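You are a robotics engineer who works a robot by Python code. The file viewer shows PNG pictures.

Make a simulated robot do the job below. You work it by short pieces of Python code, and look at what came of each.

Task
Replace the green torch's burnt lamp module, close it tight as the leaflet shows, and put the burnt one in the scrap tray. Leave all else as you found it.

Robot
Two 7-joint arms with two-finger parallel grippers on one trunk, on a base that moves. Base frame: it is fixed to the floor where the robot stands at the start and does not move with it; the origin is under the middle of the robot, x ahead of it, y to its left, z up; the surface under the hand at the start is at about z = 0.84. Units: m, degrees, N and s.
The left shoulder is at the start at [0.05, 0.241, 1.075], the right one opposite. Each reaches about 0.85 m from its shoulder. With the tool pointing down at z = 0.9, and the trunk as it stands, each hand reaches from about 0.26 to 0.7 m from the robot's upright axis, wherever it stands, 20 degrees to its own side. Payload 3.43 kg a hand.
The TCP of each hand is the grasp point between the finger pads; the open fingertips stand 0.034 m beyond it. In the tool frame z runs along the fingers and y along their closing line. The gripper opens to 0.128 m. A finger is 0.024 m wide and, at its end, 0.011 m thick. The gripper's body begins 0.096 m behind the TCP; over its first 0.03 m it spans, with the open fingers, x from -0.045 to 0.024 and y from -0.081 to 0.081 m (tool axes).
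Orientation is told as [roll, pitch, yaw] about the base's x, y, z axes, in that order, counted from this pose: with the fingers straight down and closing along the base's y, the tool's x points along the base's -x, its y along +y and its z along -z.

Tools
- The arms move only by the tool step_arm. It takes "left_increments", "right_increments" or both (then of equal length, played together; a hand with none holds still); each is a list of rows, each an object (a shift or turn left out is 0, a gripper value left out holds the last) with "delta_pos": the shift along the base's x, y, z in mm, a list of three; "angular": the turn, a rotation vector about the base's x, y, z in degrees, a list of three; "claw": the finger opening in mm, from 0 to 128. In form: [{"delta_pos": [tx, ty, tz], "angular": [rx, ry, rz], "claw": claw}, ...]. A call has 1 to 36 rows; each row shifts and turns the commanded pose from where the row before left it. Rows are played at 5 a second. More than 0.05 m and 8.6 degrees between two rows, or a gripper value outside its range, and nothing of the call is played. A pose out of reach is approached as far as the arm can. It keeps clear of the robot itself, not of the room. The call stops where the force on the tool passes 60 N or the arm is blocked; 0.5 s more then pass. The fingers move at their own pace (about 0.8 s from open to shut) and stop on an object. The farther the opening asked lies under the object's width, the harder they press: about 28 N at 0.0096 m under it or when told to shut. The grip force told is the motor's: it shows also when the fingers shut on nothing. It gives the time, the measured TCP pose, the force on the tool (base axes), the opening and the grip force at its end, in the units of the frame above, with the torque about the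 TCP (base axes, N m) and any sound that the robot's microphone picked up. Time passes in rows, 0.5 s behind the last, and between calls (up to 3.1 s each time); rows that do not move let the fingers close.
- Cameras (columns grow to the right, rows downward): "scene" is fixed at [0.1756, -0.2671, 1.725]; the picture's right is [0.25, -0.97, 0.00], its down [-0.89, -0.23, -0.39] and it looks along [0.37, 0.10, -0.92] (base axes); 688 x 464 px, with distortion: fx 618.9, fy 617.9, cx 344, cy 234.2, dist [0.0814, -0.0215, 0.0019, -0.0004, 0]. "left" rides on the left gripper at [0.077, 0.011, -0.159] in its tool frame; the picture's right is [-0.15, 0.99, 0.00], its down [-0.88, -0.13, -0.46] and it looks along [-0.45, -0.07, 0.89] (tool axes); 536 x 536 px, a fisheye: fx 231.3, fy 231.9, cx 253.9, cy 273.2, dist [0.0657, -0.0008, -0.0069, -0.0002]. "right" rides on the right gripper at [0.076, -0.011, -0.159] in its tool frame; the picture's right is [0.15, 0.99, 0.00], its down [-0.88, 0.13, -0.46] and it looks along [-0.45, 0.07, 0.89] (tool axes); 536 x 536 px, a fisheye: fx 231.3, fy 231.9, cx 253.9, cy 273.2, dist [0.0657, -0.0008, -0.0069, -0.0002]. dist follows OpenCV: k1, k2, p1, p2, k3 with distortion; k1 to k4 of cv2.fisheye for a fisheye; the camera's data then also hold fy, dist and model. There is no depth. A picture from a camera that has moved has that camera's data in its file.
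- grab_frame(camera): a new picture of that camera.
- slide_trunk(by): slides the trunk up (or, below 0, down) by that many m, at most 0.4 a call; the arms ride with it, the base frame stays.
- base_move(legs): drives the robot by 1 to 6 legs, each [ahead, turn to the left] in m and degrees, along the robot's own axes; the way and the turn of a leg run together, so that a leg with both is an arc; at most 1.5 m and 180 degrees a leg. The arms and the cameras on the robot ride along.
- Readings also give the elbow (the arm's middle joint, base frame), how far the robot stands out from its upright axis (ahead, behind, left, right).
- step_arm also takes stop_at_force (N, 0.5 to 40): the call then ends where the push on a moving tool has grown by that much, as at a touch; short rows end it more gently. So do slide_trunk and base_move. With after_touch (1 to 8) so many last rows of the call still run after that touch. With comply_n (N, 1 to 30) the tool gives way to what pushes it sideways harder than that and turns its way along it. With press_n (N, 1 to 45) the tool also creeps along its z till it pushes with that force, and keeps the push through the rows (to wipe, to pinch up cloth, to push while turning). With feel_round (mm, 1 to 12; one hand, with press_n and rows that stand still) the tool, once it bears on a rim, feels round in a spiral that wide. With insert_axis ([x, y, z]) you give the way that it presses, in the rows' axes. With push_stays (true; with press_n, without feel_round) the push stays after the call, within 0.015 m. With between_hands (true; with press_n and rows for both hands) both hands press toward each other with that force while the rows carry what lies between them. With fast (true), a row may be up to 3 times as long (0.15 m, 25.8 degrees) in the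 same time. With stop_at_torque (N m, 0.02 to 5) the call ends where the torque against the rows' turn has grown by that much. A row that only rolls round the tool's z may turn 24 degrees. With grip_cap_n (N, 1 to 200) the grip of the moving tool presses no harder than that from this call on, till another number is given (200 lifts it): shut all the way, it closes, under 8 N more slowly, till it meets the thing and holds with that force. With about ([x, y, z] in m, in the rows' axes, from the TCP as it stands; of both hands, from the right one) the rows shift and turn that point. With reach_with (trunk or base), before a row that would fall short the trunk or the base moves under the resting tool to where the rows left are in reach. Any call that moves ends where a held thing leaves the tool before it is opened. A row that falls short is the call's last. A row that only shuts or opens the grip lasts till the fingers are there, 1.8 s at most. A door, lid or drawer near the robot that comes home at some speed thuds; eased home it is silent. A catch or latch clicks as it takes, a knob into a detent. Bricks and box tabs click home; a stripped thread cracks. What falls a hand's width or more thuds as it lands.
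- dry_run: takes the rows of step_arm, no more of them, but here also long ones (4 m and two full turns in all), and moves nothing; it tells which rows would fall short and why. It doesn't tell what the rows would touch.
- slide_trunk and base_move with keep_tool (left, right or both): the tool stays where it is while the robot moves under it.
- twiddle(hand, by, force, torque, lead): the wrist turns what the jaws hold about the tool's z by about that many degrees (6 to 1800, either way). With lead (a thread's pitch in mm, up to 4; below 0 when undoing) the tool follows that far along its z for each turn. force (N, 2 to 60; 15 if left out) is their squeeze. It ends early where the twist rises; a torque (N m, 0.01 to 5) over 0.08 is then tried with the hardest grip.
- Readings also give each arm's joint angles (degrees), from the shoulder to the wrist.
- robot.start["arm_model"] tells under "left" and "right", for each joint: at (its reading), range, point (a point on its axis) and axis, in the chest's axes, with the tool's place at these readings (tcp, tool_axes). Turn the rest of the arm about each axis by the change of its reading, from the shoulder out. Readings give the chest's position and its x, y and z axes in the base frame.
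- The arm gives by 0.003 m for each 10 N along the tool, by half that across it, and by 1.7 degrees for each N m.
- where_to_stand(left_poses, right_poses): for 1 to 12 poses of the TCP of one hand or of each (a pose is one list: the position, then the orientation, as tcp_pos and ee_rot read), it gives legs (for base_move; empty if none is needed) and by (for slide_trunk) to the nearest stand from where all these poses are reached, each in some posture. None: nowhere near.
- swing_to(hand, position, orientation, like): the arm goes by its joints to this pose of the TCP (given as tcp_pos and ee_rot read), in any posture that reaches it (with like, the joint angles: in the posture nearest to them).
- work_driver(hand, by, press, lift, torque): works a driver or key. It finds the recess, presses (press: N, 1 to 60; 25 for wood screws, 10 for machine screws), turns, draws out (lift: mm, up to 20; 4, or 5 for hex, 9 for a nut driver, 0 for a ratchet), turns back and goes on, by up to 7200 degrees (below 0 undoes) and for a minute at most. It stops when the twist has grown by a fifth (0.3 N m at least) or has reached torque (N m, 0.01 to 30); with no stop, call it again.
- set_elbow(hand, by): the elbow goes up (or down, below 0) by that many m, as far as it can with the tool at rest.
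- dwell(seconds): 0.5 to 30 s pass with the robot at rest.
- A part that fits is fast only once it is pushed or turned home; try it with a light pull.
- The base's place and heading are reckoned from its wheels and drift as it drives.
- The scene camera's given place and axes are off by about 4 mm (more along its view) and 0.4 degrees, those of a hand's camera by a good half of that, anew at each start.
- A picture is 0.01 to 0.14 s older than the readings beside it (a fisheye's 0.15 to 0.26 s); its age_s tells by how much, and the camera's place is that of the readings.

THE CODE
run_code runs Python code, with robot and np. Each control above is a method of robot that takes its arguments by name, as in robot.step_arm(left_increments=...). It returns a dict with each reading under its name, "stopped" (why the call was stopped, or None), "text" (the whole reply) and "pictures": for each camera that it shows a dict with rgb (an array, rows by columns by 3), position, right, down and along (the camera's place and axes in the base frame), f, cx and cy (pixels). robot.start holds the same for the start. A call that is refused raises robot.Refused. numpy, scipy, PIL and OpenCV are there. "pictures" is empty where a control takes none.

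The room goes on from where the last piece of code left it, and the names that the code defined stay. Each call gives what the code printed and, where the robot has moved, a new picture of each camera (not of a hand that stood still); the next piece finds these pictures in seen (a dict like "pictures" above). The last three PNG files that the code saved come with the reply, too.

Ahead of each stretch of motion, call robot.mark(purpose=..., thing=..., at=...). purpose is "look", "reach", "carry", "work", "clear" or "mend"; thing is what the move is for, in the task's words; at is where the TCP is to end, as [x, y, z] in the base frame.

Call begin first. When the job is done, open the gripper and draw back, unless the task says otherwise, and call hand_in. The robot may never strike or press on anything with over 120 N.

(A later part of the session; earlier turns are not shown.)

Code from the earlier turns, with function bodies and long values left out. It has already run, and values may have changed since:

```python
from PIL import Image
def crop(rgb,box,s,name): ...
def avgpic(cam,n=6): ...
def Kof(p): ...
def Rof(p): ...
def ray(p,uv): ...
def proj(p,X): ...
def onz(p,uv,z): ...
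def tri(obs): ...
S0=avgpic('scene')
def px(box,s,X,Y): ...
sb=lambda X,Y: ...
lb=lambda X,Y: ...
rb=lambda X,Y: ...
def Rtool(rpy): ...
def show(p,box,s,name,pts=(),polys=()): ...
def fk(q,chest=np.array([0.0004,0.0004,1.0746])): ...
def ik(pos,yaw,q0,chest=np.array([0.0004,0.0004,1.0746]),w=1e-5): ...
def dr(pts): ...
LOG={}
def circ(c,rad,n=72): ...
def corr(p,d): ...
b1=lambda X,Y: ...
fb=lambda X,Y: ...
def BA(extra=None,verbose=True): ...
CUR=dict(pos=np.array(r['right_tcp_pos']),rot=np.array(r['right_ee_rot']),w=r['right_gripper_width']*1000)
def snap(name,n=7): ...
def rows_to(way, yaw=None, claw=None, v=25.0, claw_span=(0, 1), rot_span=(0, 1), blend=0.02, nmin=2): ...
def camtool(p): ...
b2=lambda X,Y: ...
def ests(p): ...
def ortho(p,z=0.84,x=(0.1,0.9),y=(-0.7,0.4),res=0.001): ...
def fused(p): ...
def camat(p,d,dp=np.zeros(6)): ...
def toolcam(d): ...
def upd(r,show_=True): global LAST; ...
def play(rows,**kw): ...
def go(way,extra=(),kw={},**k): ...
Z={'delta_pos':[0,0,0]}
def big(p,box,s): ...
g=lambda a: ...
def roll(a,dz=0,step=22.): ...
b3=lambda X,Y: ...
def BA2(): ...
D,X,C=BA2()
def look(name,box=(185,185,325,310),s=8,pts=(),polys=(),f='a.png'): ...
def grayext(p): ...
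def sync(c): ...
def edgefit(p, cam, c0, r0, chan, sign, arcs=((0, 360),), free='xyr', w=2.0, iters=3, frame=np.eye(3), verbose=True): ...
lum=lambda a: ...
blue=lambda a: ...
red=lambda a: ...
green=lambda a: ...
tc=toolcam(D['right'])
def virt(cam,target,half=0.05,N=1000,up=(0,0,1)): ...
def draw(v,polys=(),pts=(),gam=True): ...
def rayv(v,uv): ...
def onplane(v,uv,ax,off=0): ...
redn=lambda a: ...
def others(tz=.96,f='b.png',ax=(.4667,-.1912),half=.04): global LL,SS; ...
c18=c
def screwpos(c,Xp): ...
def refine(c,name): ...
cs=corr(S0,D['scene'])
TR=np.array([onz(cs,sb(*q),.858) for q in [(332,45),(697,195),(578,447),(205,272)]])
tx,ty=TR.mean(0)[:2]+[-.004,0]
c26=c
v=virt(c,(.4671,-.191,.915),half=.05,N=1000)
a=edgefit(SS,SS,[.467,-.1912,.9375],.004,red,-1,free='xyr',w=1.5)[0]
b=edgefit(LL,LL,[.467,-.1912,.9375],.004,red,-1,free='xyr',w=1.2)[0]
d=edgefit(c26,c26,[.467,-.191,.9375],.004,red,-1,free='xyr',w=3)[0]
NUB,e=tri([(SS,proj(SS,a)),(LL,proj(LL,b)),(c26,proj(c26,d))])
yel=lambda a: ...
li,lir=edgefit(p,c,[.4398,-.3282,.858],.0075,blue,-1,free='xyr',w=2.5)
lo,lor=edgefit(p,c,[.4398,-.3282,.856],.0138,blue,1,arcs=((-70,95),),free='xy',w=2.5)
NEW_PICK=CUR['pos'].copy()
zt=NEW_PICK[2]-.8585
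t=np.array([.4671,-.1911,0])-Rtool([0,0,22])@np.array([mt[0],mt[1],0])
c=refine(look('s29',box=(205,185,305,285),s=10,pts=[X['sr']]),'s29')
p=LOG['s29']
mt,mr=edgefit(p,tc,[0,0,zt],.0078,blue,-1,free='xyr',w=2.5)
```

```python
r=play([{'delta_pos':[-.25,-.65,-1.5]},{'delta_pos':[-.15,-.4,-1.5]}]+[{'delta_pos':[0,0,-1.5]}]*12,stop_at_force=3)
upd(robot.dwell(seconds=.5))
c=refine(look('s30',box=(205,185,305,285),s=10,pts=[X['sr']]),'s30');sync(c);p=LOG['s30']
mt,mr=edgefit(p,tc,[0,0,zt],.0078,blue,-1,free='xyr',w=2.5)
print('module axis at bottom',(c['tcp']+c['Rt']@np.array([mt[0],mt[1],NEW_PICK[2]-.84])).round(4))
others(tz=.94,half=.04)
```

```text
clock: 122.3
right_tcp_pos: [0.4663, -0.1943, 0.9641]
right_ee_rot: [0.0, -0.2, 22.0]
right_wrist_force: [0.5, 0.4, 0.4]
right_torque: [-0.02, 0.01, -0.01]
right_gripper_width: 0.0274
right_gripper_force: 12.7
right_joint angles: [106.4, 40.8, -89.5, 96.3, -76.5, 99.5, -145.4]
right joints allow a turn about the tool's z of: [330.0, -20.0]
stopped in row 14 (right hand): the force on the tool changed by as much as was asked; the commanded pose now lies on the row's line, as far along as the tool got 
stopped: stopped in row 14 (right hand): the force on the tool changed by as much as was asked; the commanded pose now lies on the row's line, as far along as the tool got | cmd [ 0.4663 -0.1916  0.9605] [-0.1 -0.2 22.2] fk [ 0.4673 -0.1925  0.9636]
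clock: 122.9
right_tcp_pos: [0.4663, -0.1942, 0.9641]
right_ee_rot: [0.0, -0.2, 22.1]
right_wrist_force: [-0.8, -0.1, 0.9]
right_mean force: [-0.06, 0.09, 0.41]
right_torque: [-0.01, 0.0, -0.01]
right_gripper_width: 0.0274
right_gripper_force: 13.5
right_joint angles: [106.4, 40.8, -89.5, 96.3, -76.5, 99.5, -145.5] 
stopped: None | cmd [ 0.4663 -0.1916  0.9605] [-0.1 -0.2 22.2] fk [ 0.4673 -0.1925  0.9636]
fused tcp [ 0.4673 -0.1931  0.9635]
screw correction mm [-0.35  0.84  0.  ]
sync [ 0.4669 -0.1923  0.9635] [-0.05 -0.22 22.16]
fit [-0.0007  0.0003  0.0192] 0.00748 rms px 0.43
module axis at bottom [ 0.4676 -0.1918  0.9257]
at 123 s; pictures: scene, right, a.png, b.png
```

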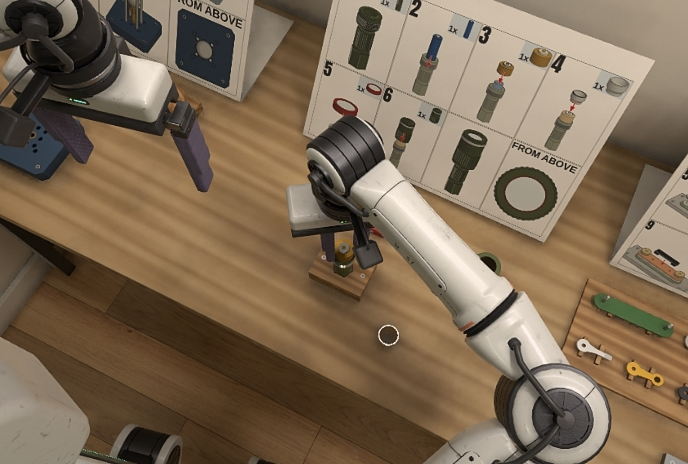

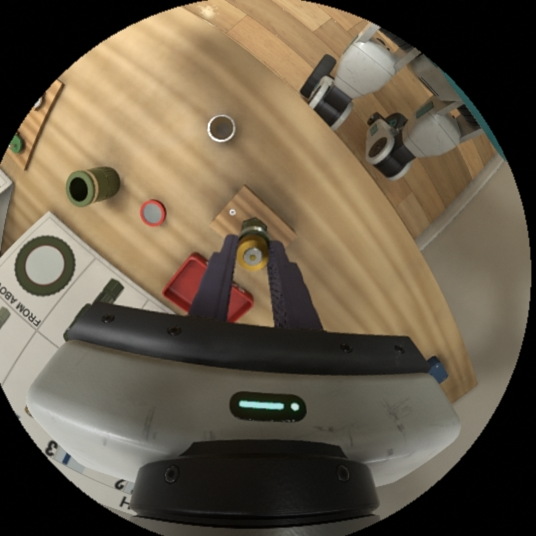

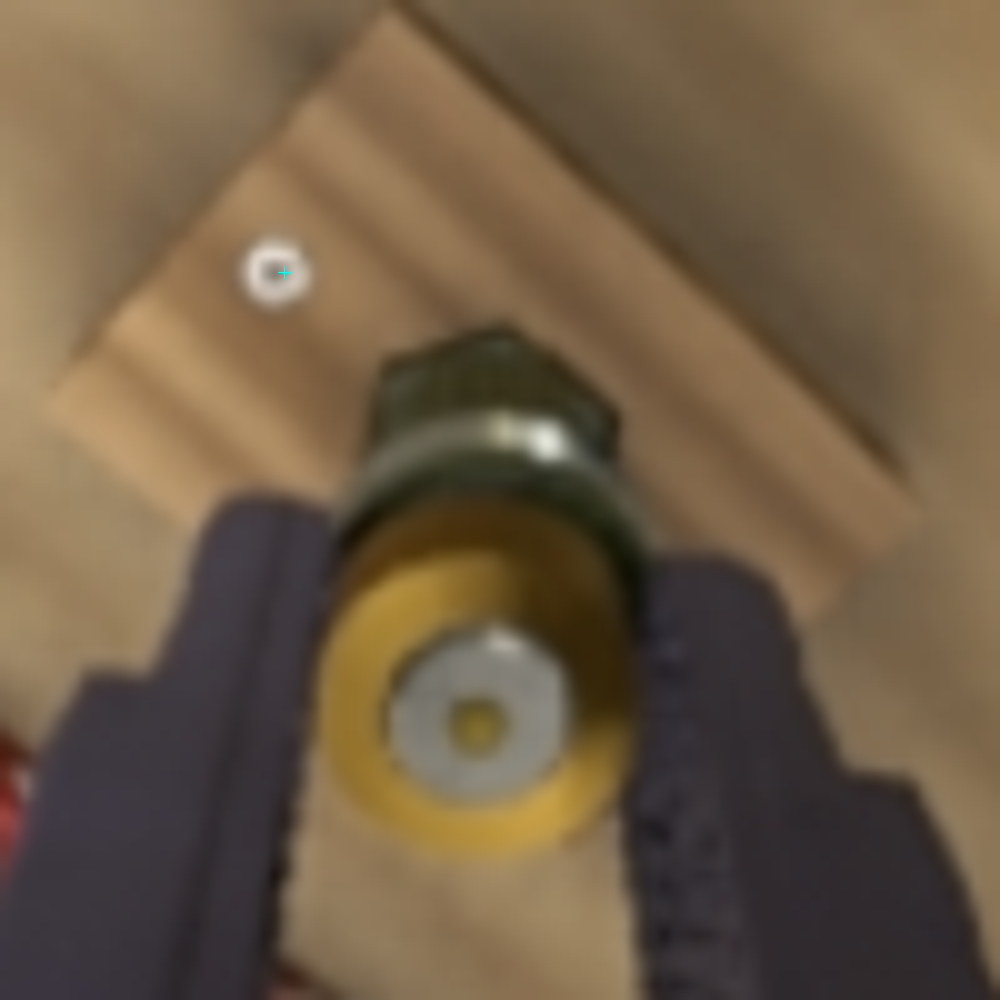

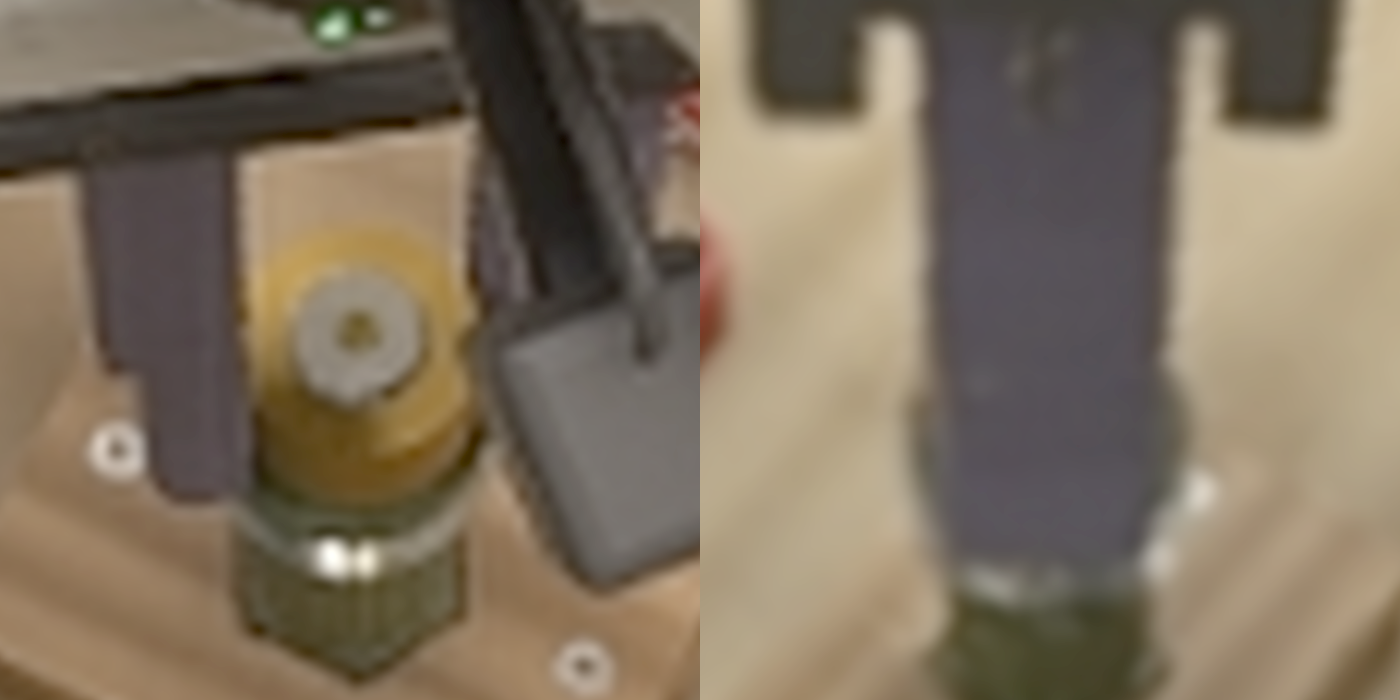

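```python
robot.mark(purpose='clear',thing="new lamp module",at=[.4666,-.1918,.9635])
play([{'delta_pos':[-.3,.5,0]},{'claw':38}])
robot.mark(purpose='reach',thing="reflector of the green torch",at=[.3868,-.2793,.881])
q=CUR['pos'].copy()
go([(q[0],q[1],1.005),(.3868,-.2793,1.005),(.3868,-.2793,.902)],yaw=10,rot_span=(.25,.75),v=22,blend=.02,extra=[Z,Z])
c=look('s31');sync(c);p=LOG['s31']
li,lir=edgefit(p,c,[.3866,-.2793,.8602],.013,lum,1,free='xyr',w=2.5)
show(p,(205,185,305,285),10,'a.png',[],[proj(c,circ(li,lir))])
others(tz=.94,half=.04)
a=edgefit(SS,SS,[.467,-.1912,.9445],.0078,blue,-1,free='xyr',w=1.5)[0];b=edgefit(LL,LL,[.467,-.1912,.9445],.0078,blue,-1,free='xyr',w=1.5)[0]
BOSS,e=tri([(SS,proj(SS,a)),(LL,proj(LL,b))]);print(BOSS,e)
```

```text
clock: 123.7
right_tcp_pos: [0.4663, -0.1941, 0.9641]
right_ee_rot: [0.0, -0.2, 22.1]
right_wrist_force: [-0.4, -0.5, 0.5]
right_torque: [-0.01, 0.01, -0.01]
right_gripper_width: 0.0379
right_gripper_force: 0.0
right_joint angles: [106.4, 40.8, -89.5, 96.3, -76.5, 99.5, -145.5]
right joints allow a turn about the tool's z of: [330.0, -20.0] 
stopped: None | cmd [ 0.4666 -0.1918  0.9635] [-0.1 -0.2 22.2] fk [ 0.4673 -0.1925  0.9636]
clock: 126.6
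right_tcp_pos: [0.3869, -0.2796, 0.9017]
right_ee_rot: [0.0, 0.1, 10.1]
right_wrist_force: [0.2, 0.0, -0.7]
right_mean force: [0.51, 0.12, -0.36]
right_torque: [0.0, 0.02, 0.01]
right_gripper_width: 0.0379
right_gripper_force: 0.0
right_joint angles: [101.6, 64.4, -91.2, 118.7, -81.1, 95.8, -135.3]
right joints allow a turn about the tool's z of: [310.0, -30.0] 
stopped: None | cmd [ 0.3868 -0.2793  0.902 ] [ 0.  0. 10.] fk [ 0.3876 -0.2804  0.9016]
fused tcp [ 0.3871 -0.28    0.9018]
sync [ 0.3871 -0.28    0.9018] [-0.05  0.1  10.05]
fit [ 0.387  -0.2791  0.8602] 0.01264 rms px 0.12
fit [ 0.4676 -0.1921  0.9445] 0.00765 rms px 0.11
fit [ 0.4684 -0.1925  0.9445] 0.00769 rms px 0.08
[ 0.46791275 -0.19217834  0.94480743] [array([ 0.1, -0.3]), array([-0. , -0.2])]
at 127 s; pictures: scene, right, a.png, b.png
```

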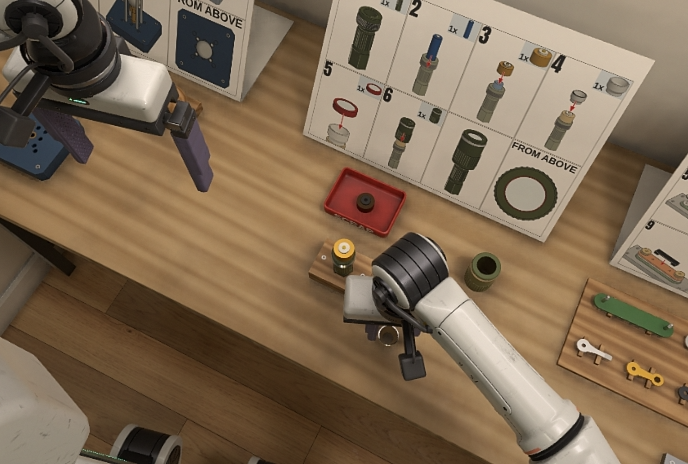

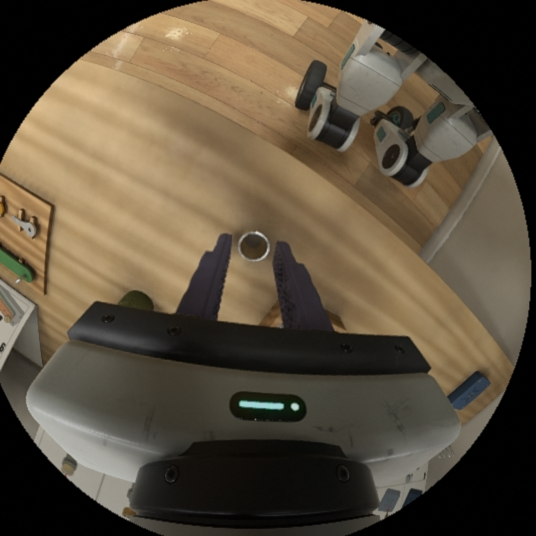

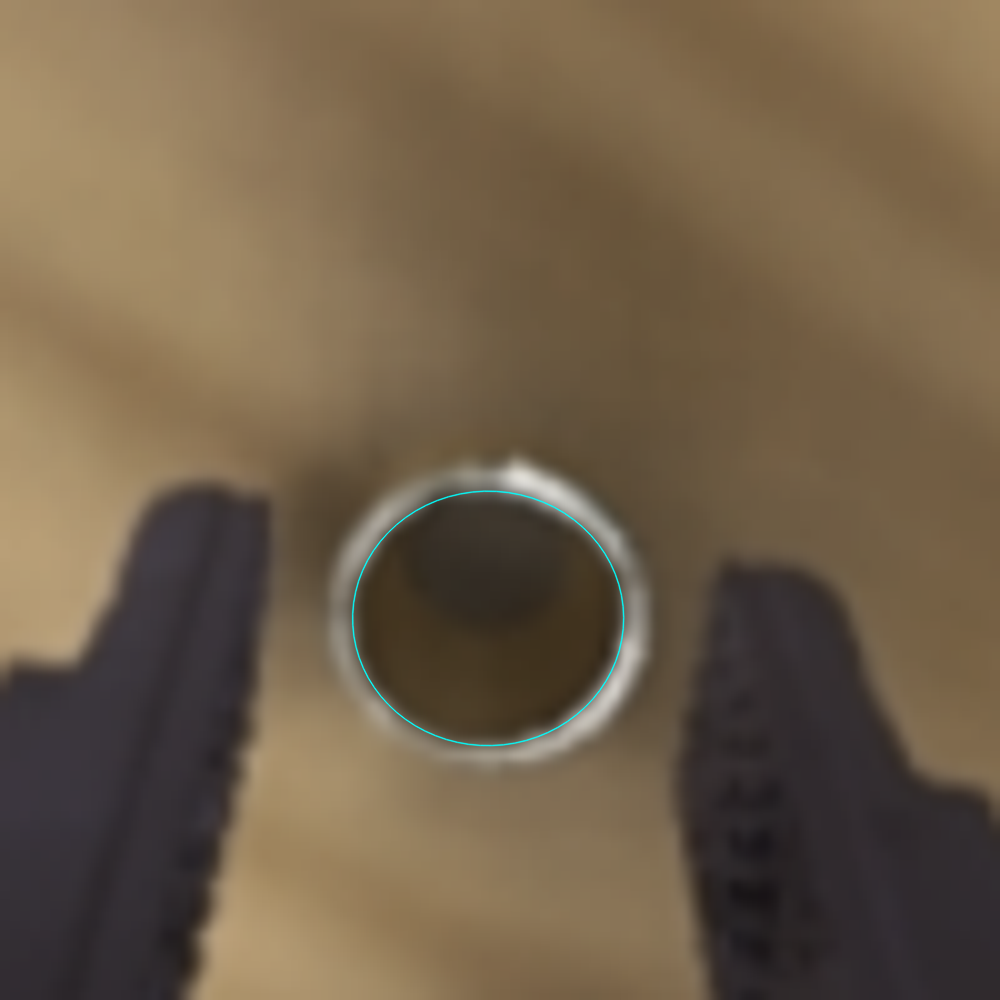

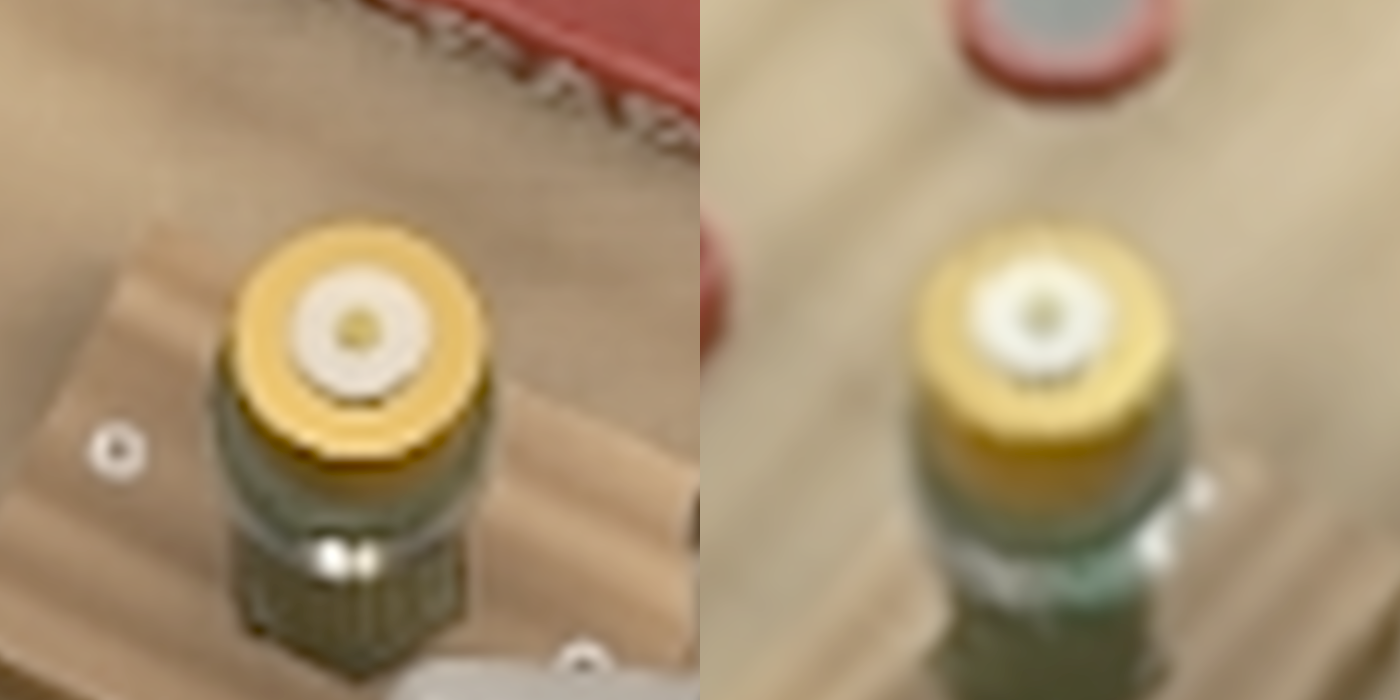

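```python
go([(.387,-.2792,.8815)],v=6,claw=35,extra=[Z,{'claw':0},Z,Z],kw=dict(grip_cap_n=10))
c=look('s32',box=(205,185,305,285),s=10,f='c.png');sync(c);p=LOG['s32'];PK=CUR['pos'].copy()
zt=PK[2]-.8602
mt,mr=edgefit(p,tc,[0,0,zt],.0128,lum,1,free='xyr',w=2.5)
assert 0.027<LAST['right_gripper_width']<0.031 and np.abs(mt[:2]).max()<.003
robot.mark(purpose='carry',thing="reflector of the green torch",at=[.4675,-.1917,.9835])
t=np.array([.4675,-.1917,0])-Rtool([0,0,22])@np.array([mt[0],mt[1],0])
go([(PK[0],PK[1],1.012),(t[0],t[1],1.012),(t[0],t[1],.992)],yaw=22,rot_span=(.3,.85),v=20,blend=.04,extra=[Z,Z])
c=refine(look('s33',box=(205,185,305,285),s=10,pts=[X['sr']],polys=[circ((.4677,-.1918,.9447),.0077)]),'s33');sync(c);p=LOG['s33']
print('reflector axis at bottom',(c['tcp']+c['Rt']@np.array([mt[0],mt[1],PK[2]-.84])).round(4))
others(tz=.955,half=.04)
```

```text
clock: 129.0
right_tcp_pos: [0.3865, -0.2796, 0.8821]
right_ee_rot: [0.0, 0.1, 10.0]
right_wrist_force: [-0.3, -0.1, -0.2]
right_mean force: [-0.14, -0.04, -0.06]
right_torque: [-0.01, -0.01, -0.01]
right_gripper_width: 0.0292
right_gripper_force: 7.9
right_joint angles: [99.2, 64.6, -92.2, 119.4, -83.5, 93.4, -135.1]
right joints allow a turn about the tool's z of: [310.0, -30.0] 
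stopped: None | cmd [ 0.387  -0.2792  0.8815] [-0.1  0.1 10.1] fk [ 0.3878 -0.279   0.8819]
fused tcp [ 0.3874 -0.2794  0.8819]
sync [ 0.3874 -0.2794  0.8819] [1.000e-02 8.000e-02 1.007e+01]
fit [0.0015 0.     0.0217] 0.01315 rms px 0.24
clock: 132.1
right_tcp_pos: [0.4682, -0.1896, 0.9933]
right_ee_rot: [0.0, 0.1, 22.0]
right_wrist_force: [-0.5, -0.3, -0.2]
right_mean force: [0.15, 0.0, -0.48]
right_torque: [-0.02, 0.01, -0.01]
right_gripper_width: 0.0292
right_gripper_force: 8.2
right_joint angles: [107.8, 39.0, -86.9, 93.0, -75.0, 103.4, -145.8]
right joints allow a turn about the tool's z of: [340.0, -20.0] 
stopped: None | cmd [ 0.4689 -0.1911  0.992 ] [ 0.  0. 22.] fk [ 0.4691 -0.1908  0.993 ]
fused tcp [ 0.4689 -0.1904  0.9929]
screw correction mm [0.21 0.86 0.  ]
sync [ 0.4691 -0.1896  0.9929] [ 0.03  0.07 21.96]
reflector axis at bottom [ 0.4676 -0.1902  0.951 ]
at 132 s; pictures: scene, right, c.png, a.png, b.png
```

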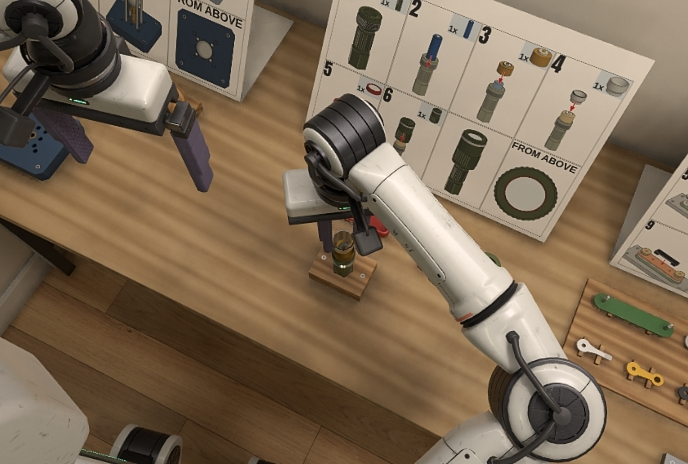

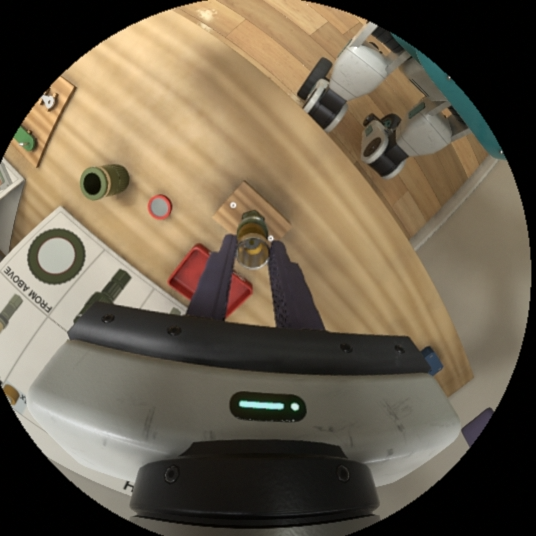

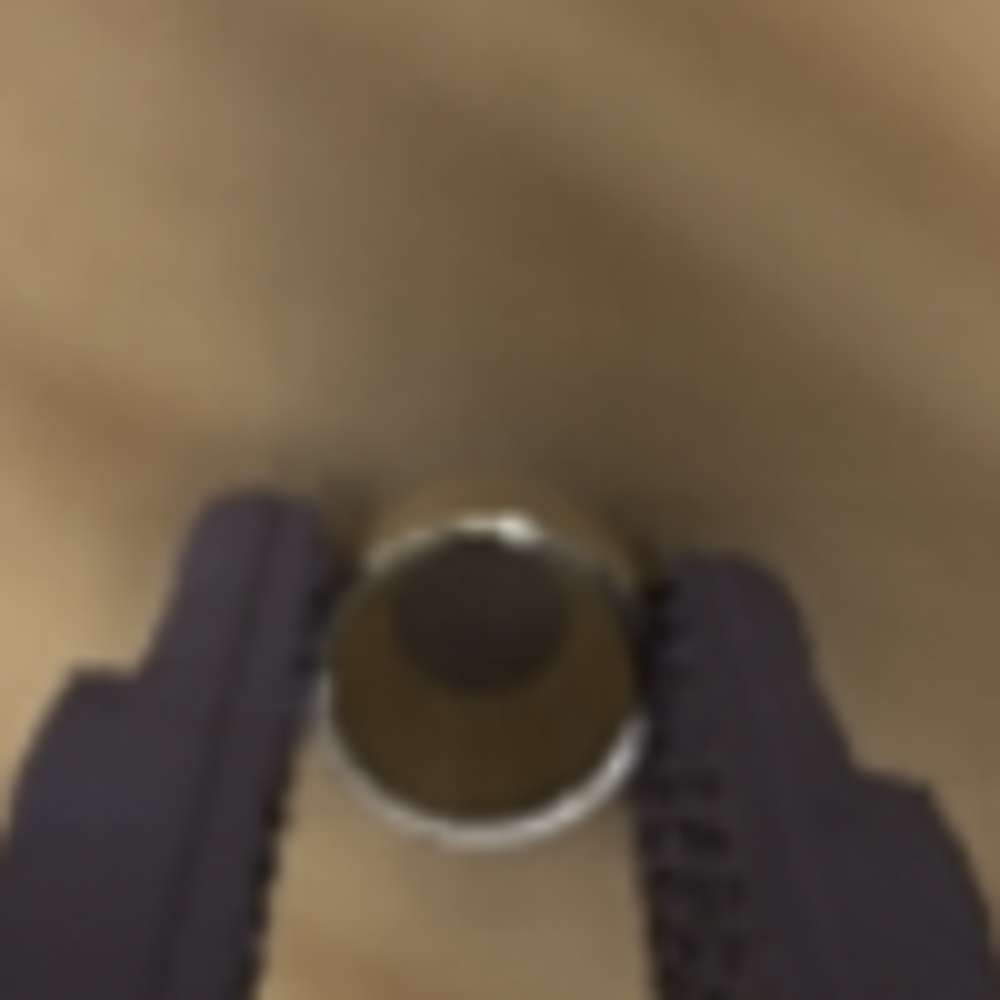

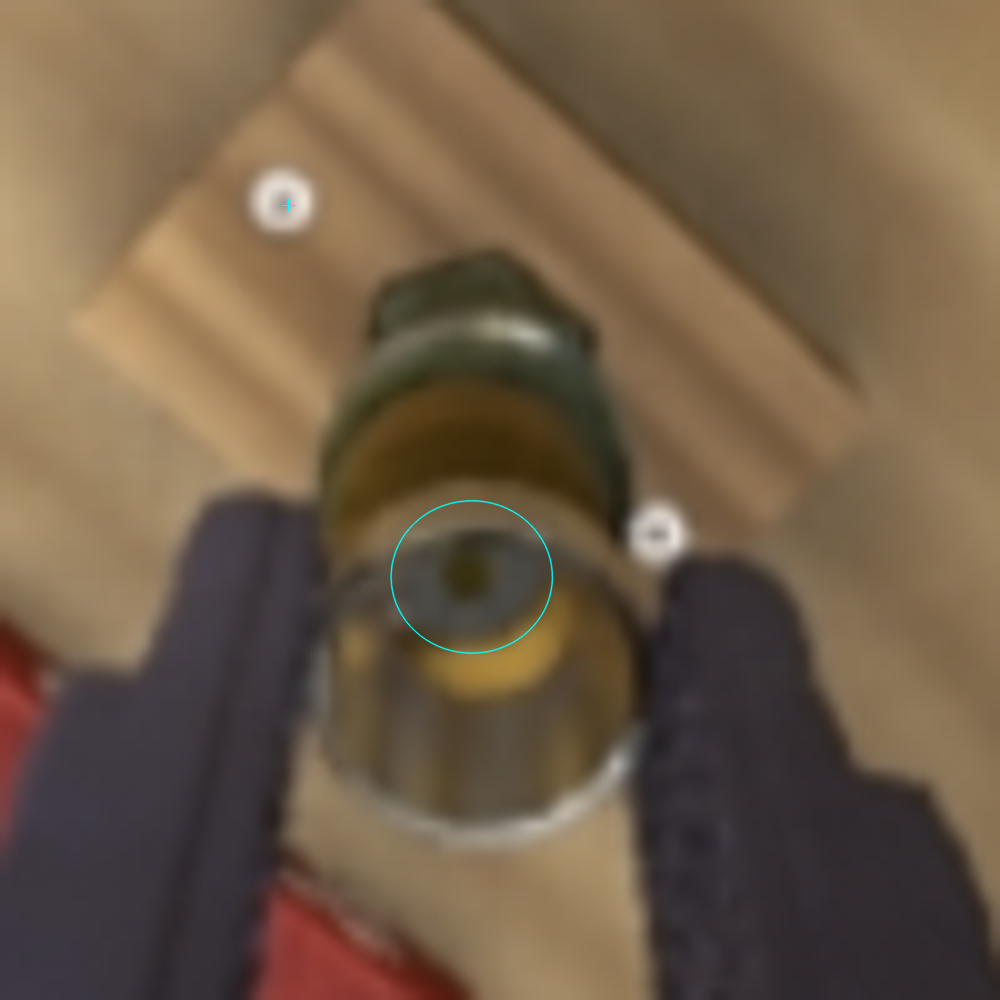

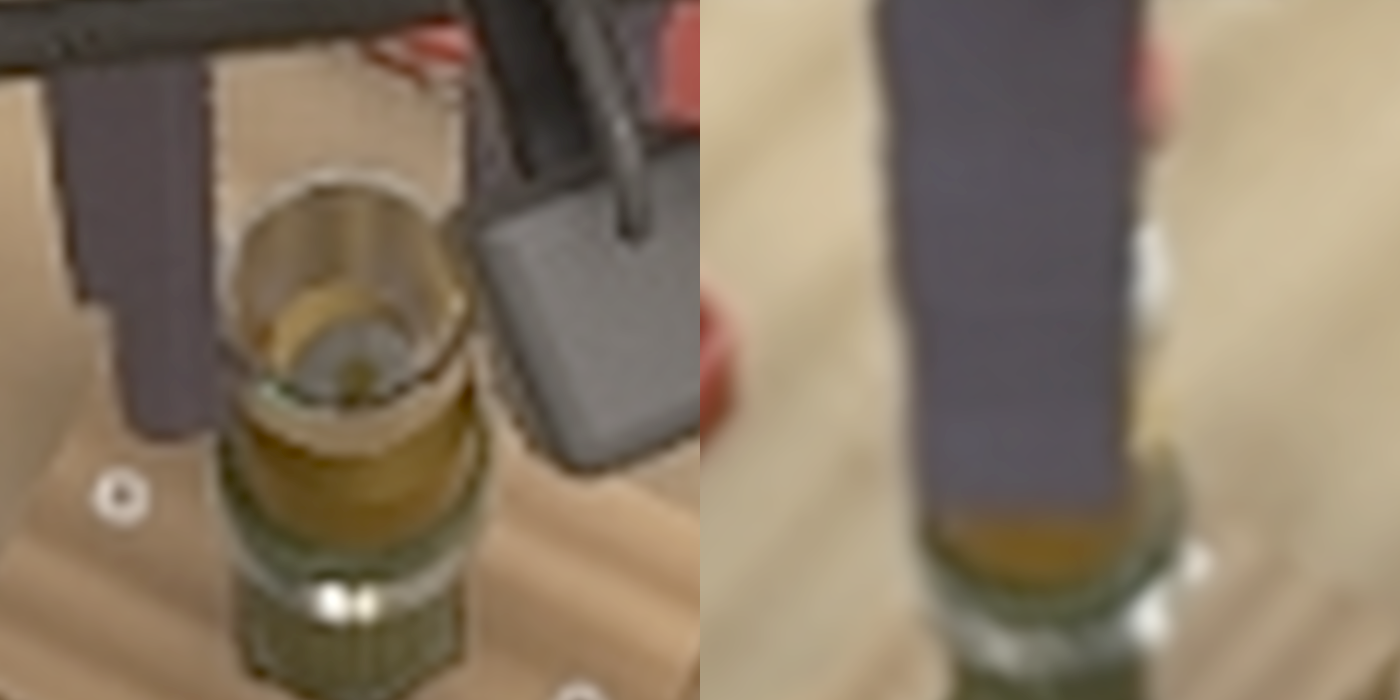

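```python
r=play([{'delta_pos':[-.15,-.55,-2]},{'delta_pos':[-.15,-.5,-2]},Z])
c=refine(look('s34',box=(205,185,305,285),s=10,pts=[X['sr']]),'s34');sync(c);p=LOG['s34']
hb=c['tcp']+c['Rt']@np.array([mt[0],mt[1],PK[2]-.84]);print('reflector axis at bottom',hb.round(4))
show(p,(230,225,276,271),22,'a.png',[proj(c,(hb[0],hb[1],.9455))],[proj(c,circ(hb+[0,0,.003],.0083))])
others(tz=.955,half=.04)
```

```text
clock: 132.8
right_tcp_pos: [0.4688, -0.192, 0.988]
right_ee_rot: [0.1, 0.1, 22.0]
right_wrist_force: [0.3, -0.1, -0.1]
right_torque: [-0.02, 0.03, 0.0]
right_gripper_width: 0.0292
right_gripper_force: 8.1
right_joint angles: [107.3, 39.3, -87.1, 93.3, -75.5, 102.9, -145.9]
right joints allow a turn about the tool's z of: [340.0, -20.0] 
stopped: None | cmd [ 0.4688 -0.1907  0.9889] [ 0.   0.1 22. ] fk [ 0.4702 -0.1922  0.988 ]
fused tcp [ 0.4698 -0.1918  0.988 ]
screw correction mm [0.42 1.2  0.  ]
sync [ 0.4702 -0.1907  0.988 ] [ 0.06  0.08 21.96]
reflector axis at bottom [ 0.4687 -0.1913  0.9461]
at 133 s; pictures: scene, right, a.png, b.png
```

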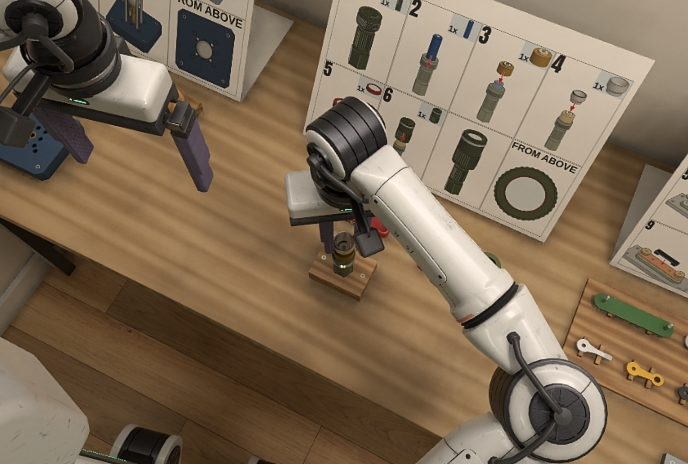

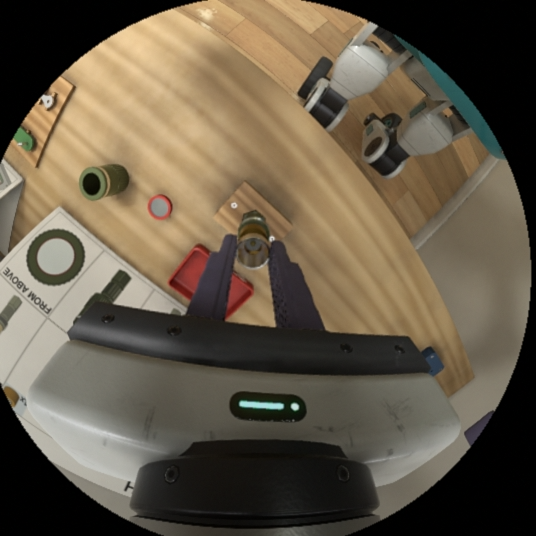

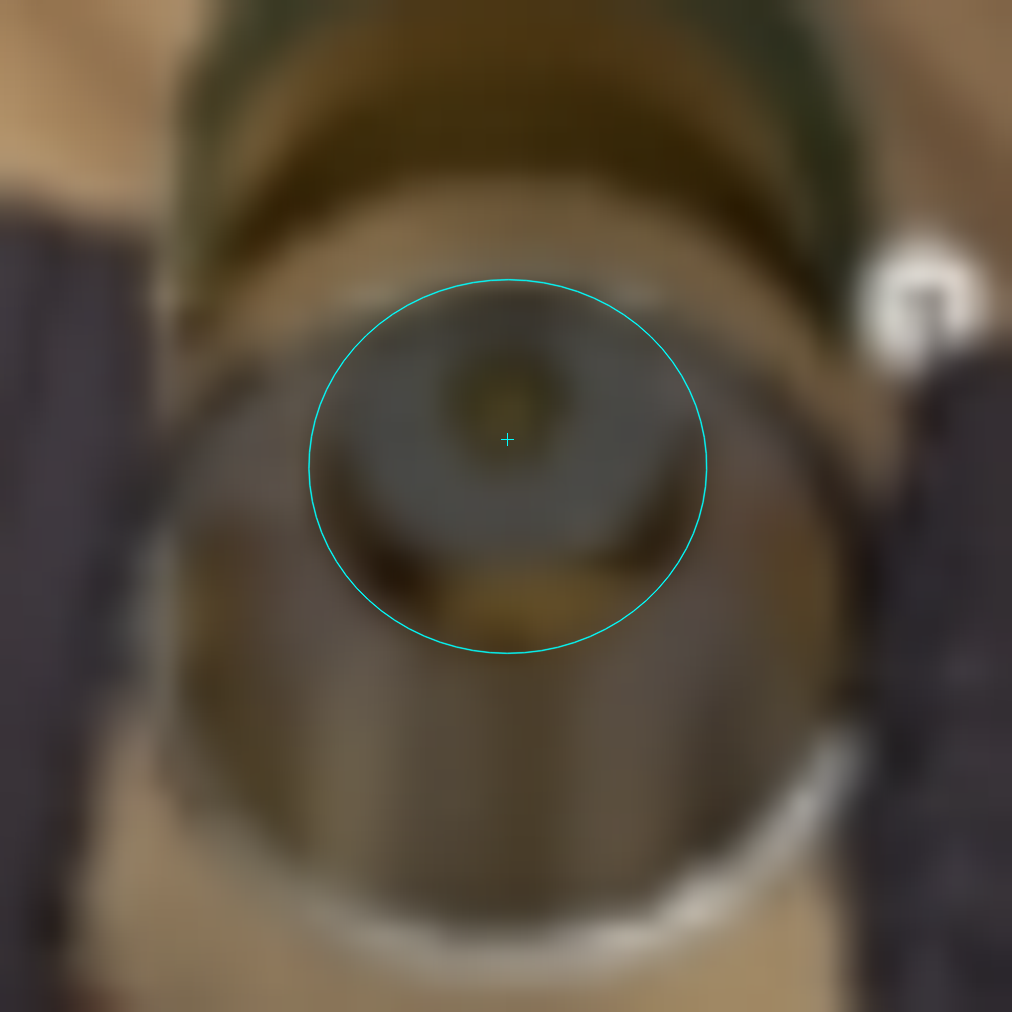

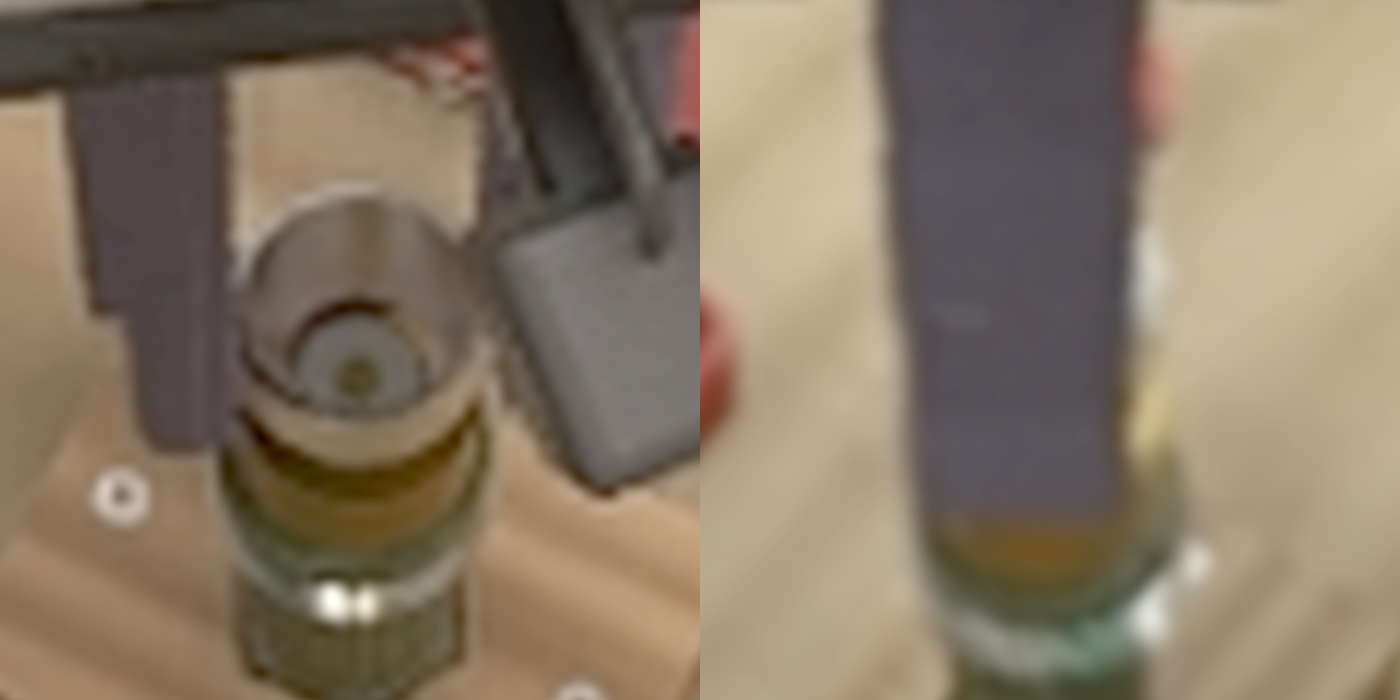

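```python
r=play([{'delta_pos':[-1.1,-.4,-.3]}]+[{'delta_pos':[0,0,-1]}]*7,stop_at_force=2)
upd(robot.dwell(seconds=.5))
c=refine(look('s35',box=(205,185,305,285),s=10,pts=[X['sr']]),'s35');sync(c);p=LOG['s35']
hb=c['tcp']+c['Rt']@np.array([mt[0],mt[1],PK[2]-.84]);print('reflector axis at bottom',hb.round(4))
show(p,(230,225,276,271),22,'a.png',[proj(c,(hb[0],hb[1],.9455))],[proj(c,circ(hb+[0,0,.003],.0083))])
others(tz=.955,half=.04)
```

```text
clock: 134.6
right_tcp_pos: [0.4675, -0.1909, 0.9834]
right_ee_rot: [0.1, 0.1, 22.0]
right_wrist_force: [-0.1, 0.8, -0.1]
right_torque: [-0.01, -0.03, 0.0]
right_gripper_width: 0.0292
right_gripper_force: 8.2
right_joint angles: [107.0, 39.6, -87.1, 94.0, -75.6, 102.6, -145.7]
right joints allow a turn about the tool's z of: [340.0, -20.0]
stopped in row 6 (right hand): the force on the tool changed by as much as was asked; the commanded pose now lies on the row's line, as far along as the tool got 
stopped: stopped in row 6 (right hand): the force on the tool changed by as much as was asked; the commanded pose now lies on the row's line, as far along as the tool got | cmd [ 0.4691 -0.1911  0.9807] [ 0.1  0.1 22. ] fk [ 0.4684 -0.1919  0.985 ]
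clock: 135.1
right_tcp_pos: [0.4675, -0.1908, 0.9834]
right_ee_rot: [0.1, 0.1, 22.0]
right_wrist_force: [0.4, -0.3, 0.2]
right_mean force: [-0.17, -0.33, -0.07]
right_torque: [0.01, -0.01, -0.01]
right_gripper_width: 0.0292
right_gripper_force: 8.3
right_joint angles: [107.0, 39.6, -87.1, 94.0, -75.6, 102.6, -145.7] 
stopped: None | cmd [ 0.4691 -0.1911  0.9807] [ 0.1  0.1 22. ] fk [ 0.4684 -0.1919  0.985 ]
fused tcp [ 0.4683 -0.1916  0.9845]
screw correction mm [-0.02  0.61  0.  ]
sync [ 0.4682 -0.1911  0.9845] [ 0.09  0.06 22.01]
reflector axis at bottom [ 0.4668 -0.1916  0.9426]
at 135 s; pictures: scene, right, a.png, b.png
```

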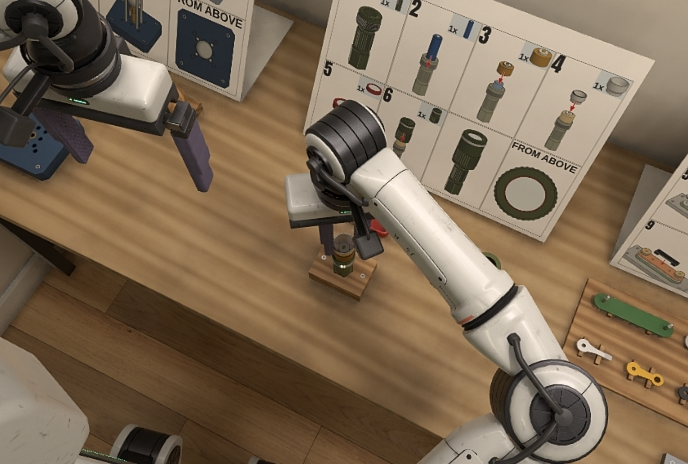

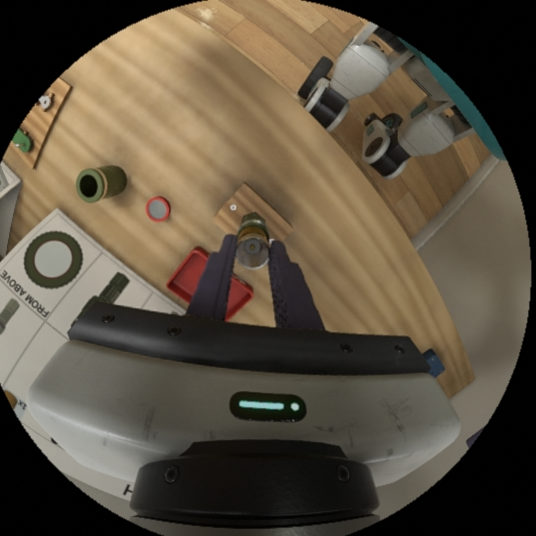

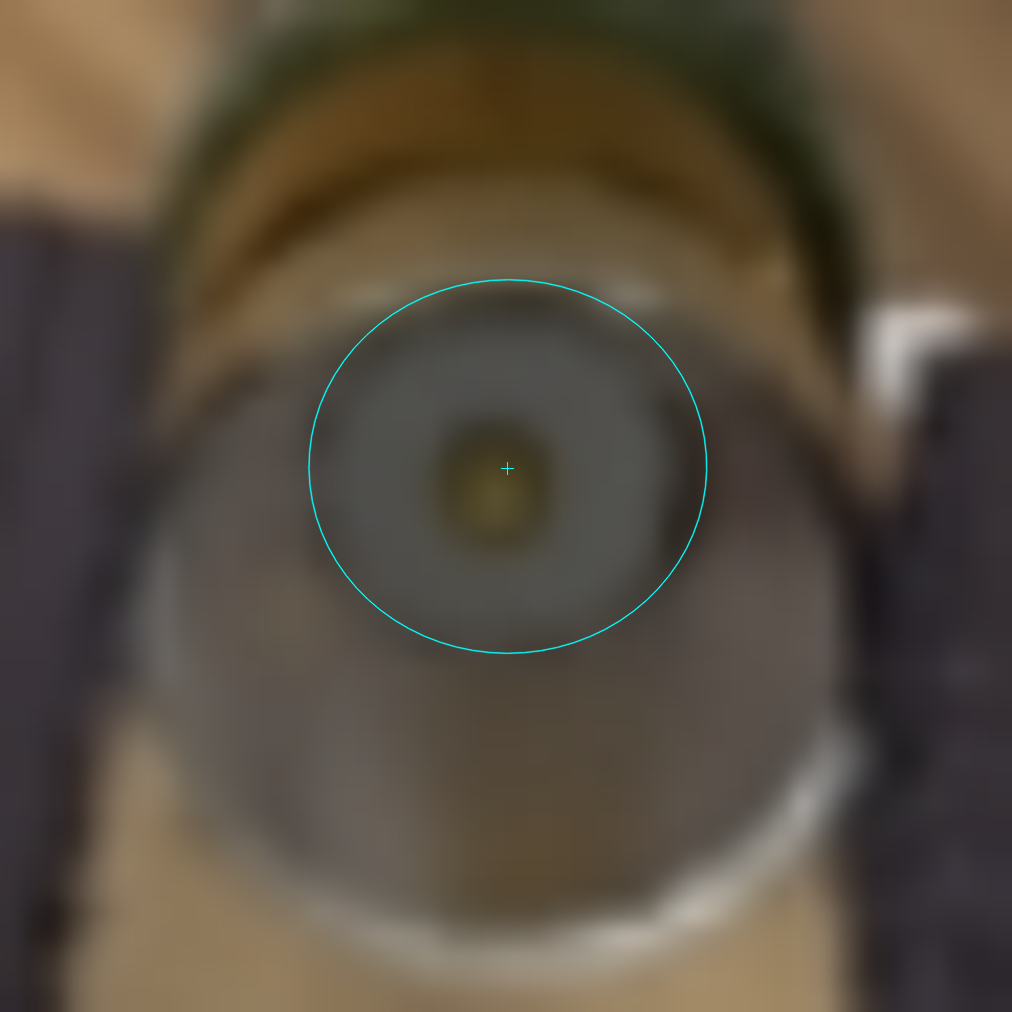

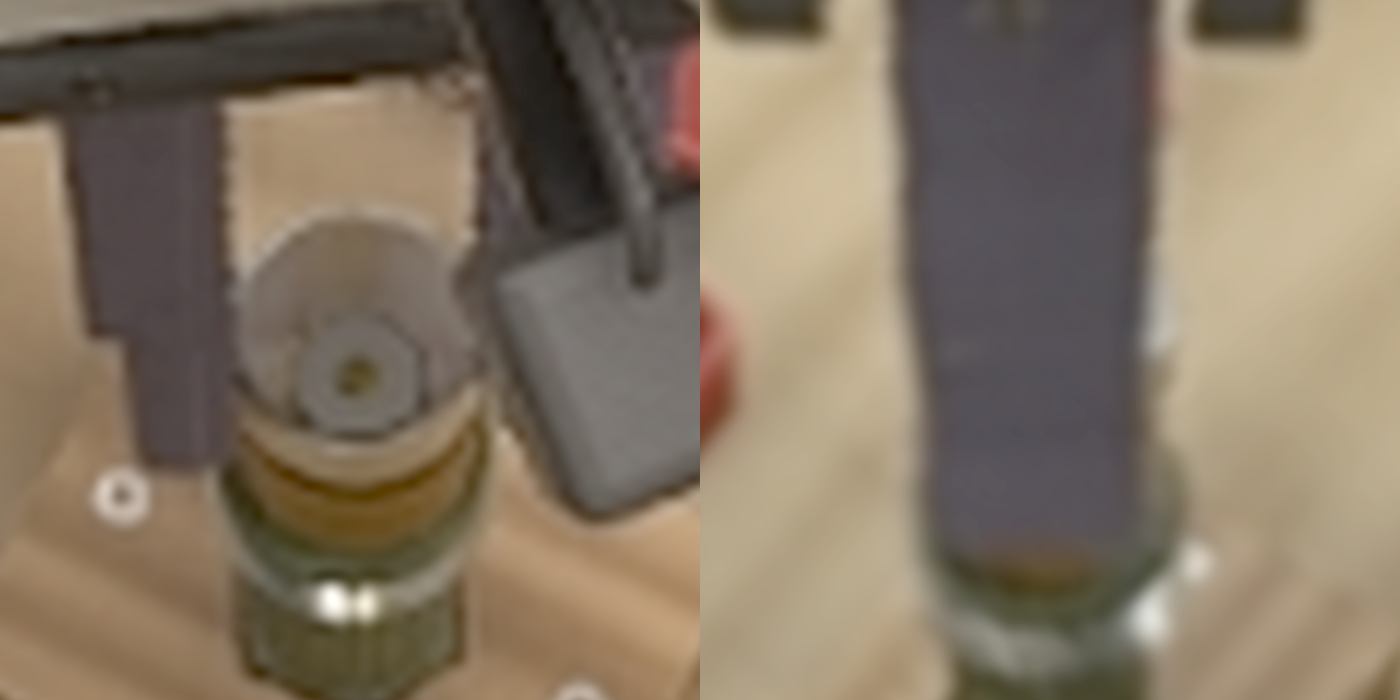

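```python
robot.mark(purpose='clear',thing="reflector of the green torch",at=[.4682,-.1911,.9845])
play([{'claw':43},Z,Z])
robot.mark(purpose='reach',thing="lens of the green torch",at=[.516,-.3123,.875])
q=CUR['pos'].copy()
go([(q[0],q[1],1.025),(.516,-.3123,1.025),(.516,-.3123,.888)],yaw=10,rot_span=(.25,.75),v=22,blend=.02,extra=[Z,Z])
c=look('s36');sync(c);p=LOG['s36'];c36=c
li,lir=edgefit(p,c,[.516,-.3123,.8475],.0132,blue,-1,free='xyr',w=2.5)
show(p,(205,185,305,285),10,'a.png',[],[proj(c,circ(li,lir))])
mk=[X['sr']]+[(.4671,-.191,z) for z in np.arange(.90,.971,.01)]
Image.fromarray(np.hstack([draw(virt(k,(.4671,-.191,.925),half=.07,N=1100),pts=mk)[:,250:850] for k in (c18,c36)])).save('c.png')
others()
a=edgefit(SS,SS,[.467,-.1915,.9625],.013,lum,1,free='xyr',w=1.5)[0];b=edgefit(LL,LL,[.467,-.1915,.9625],.013,lum,1,free='xyr',w=1.5)[0]
print(tri([(SS,proj(SS,a)),(LL,proj(LL,b))]))
```

```text
clock: 136.2
right_tcp_pos: [0.4675, -0.1909, 0.9834]
right_ee_rot: [0.1, 0.1, 22.0]
right_wrist_force: [-1.0, 0.1, 0.0]
right_mean force: [0.04, 0.09, -0.2]
right_torque: [0.02, -0.01, 0.02]
right_gripper_width: 0.0435
right_gripper_force: 0.1
right_joint angles: [107.0, 39.7, -87.1, 94.0, -75.6, 102.6, -145.7]
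right joints allow a turn about the tool's z of: [340.0, -20.0] 
stopped: None | cmd [ 0.4682 -0.1911  0.9845] [ 0.1  0.1 22. ] fk [ 0.4685 -0.1926  0.985 ]
clock: 139.5
right_tcp_pos: [0.5141, -0.3147, 0.8871]
right_ee_rot: [0.0, -0.1, 9.9]
right_wrist_force: [0.7, -0.1, 0.3]
right_mean force: [0.01, -0.53, 0.06]
right_torque: [0.01, -0.01, 0.01]
right_gripper_width: 0.0435
right_gripper_force: 0.0
right_joint angles: [100.2, 51.1, -96.3, 86.4, -83.8, 92.0, -154.7]
right joints allow a turn about the tool's z of: [330.0, -10.0] 
stopped: None | cmd [ 0.516  -0.3123  0.888 ] [ 0.  0. 10.] fk [ 0.5149 -0.3149  0.8879]
fused tcp [ 0.5145 -0.3145  0.8874]
sync [ 0.5145 -0.3145  0.8874] [-0.01 -0.07  9.85]
fit [ 0.5161 -0.3122  0.8475] 0.01323 rms px 0.17
fit [ 0.467  -0.1916  0.9625] 0.01273 rms px 0.08
fit [ 0.4679 -0.1915  0.9625] 0.01248 rms px 0.32
(array([ 0.4675535 , -0.19159662,  0.9621877 ]), [array([ 0.1, -0.3]), array([-0. , -0.2])])
at 140 s; pictures: scene, right, a.png, c.png, b.png
```

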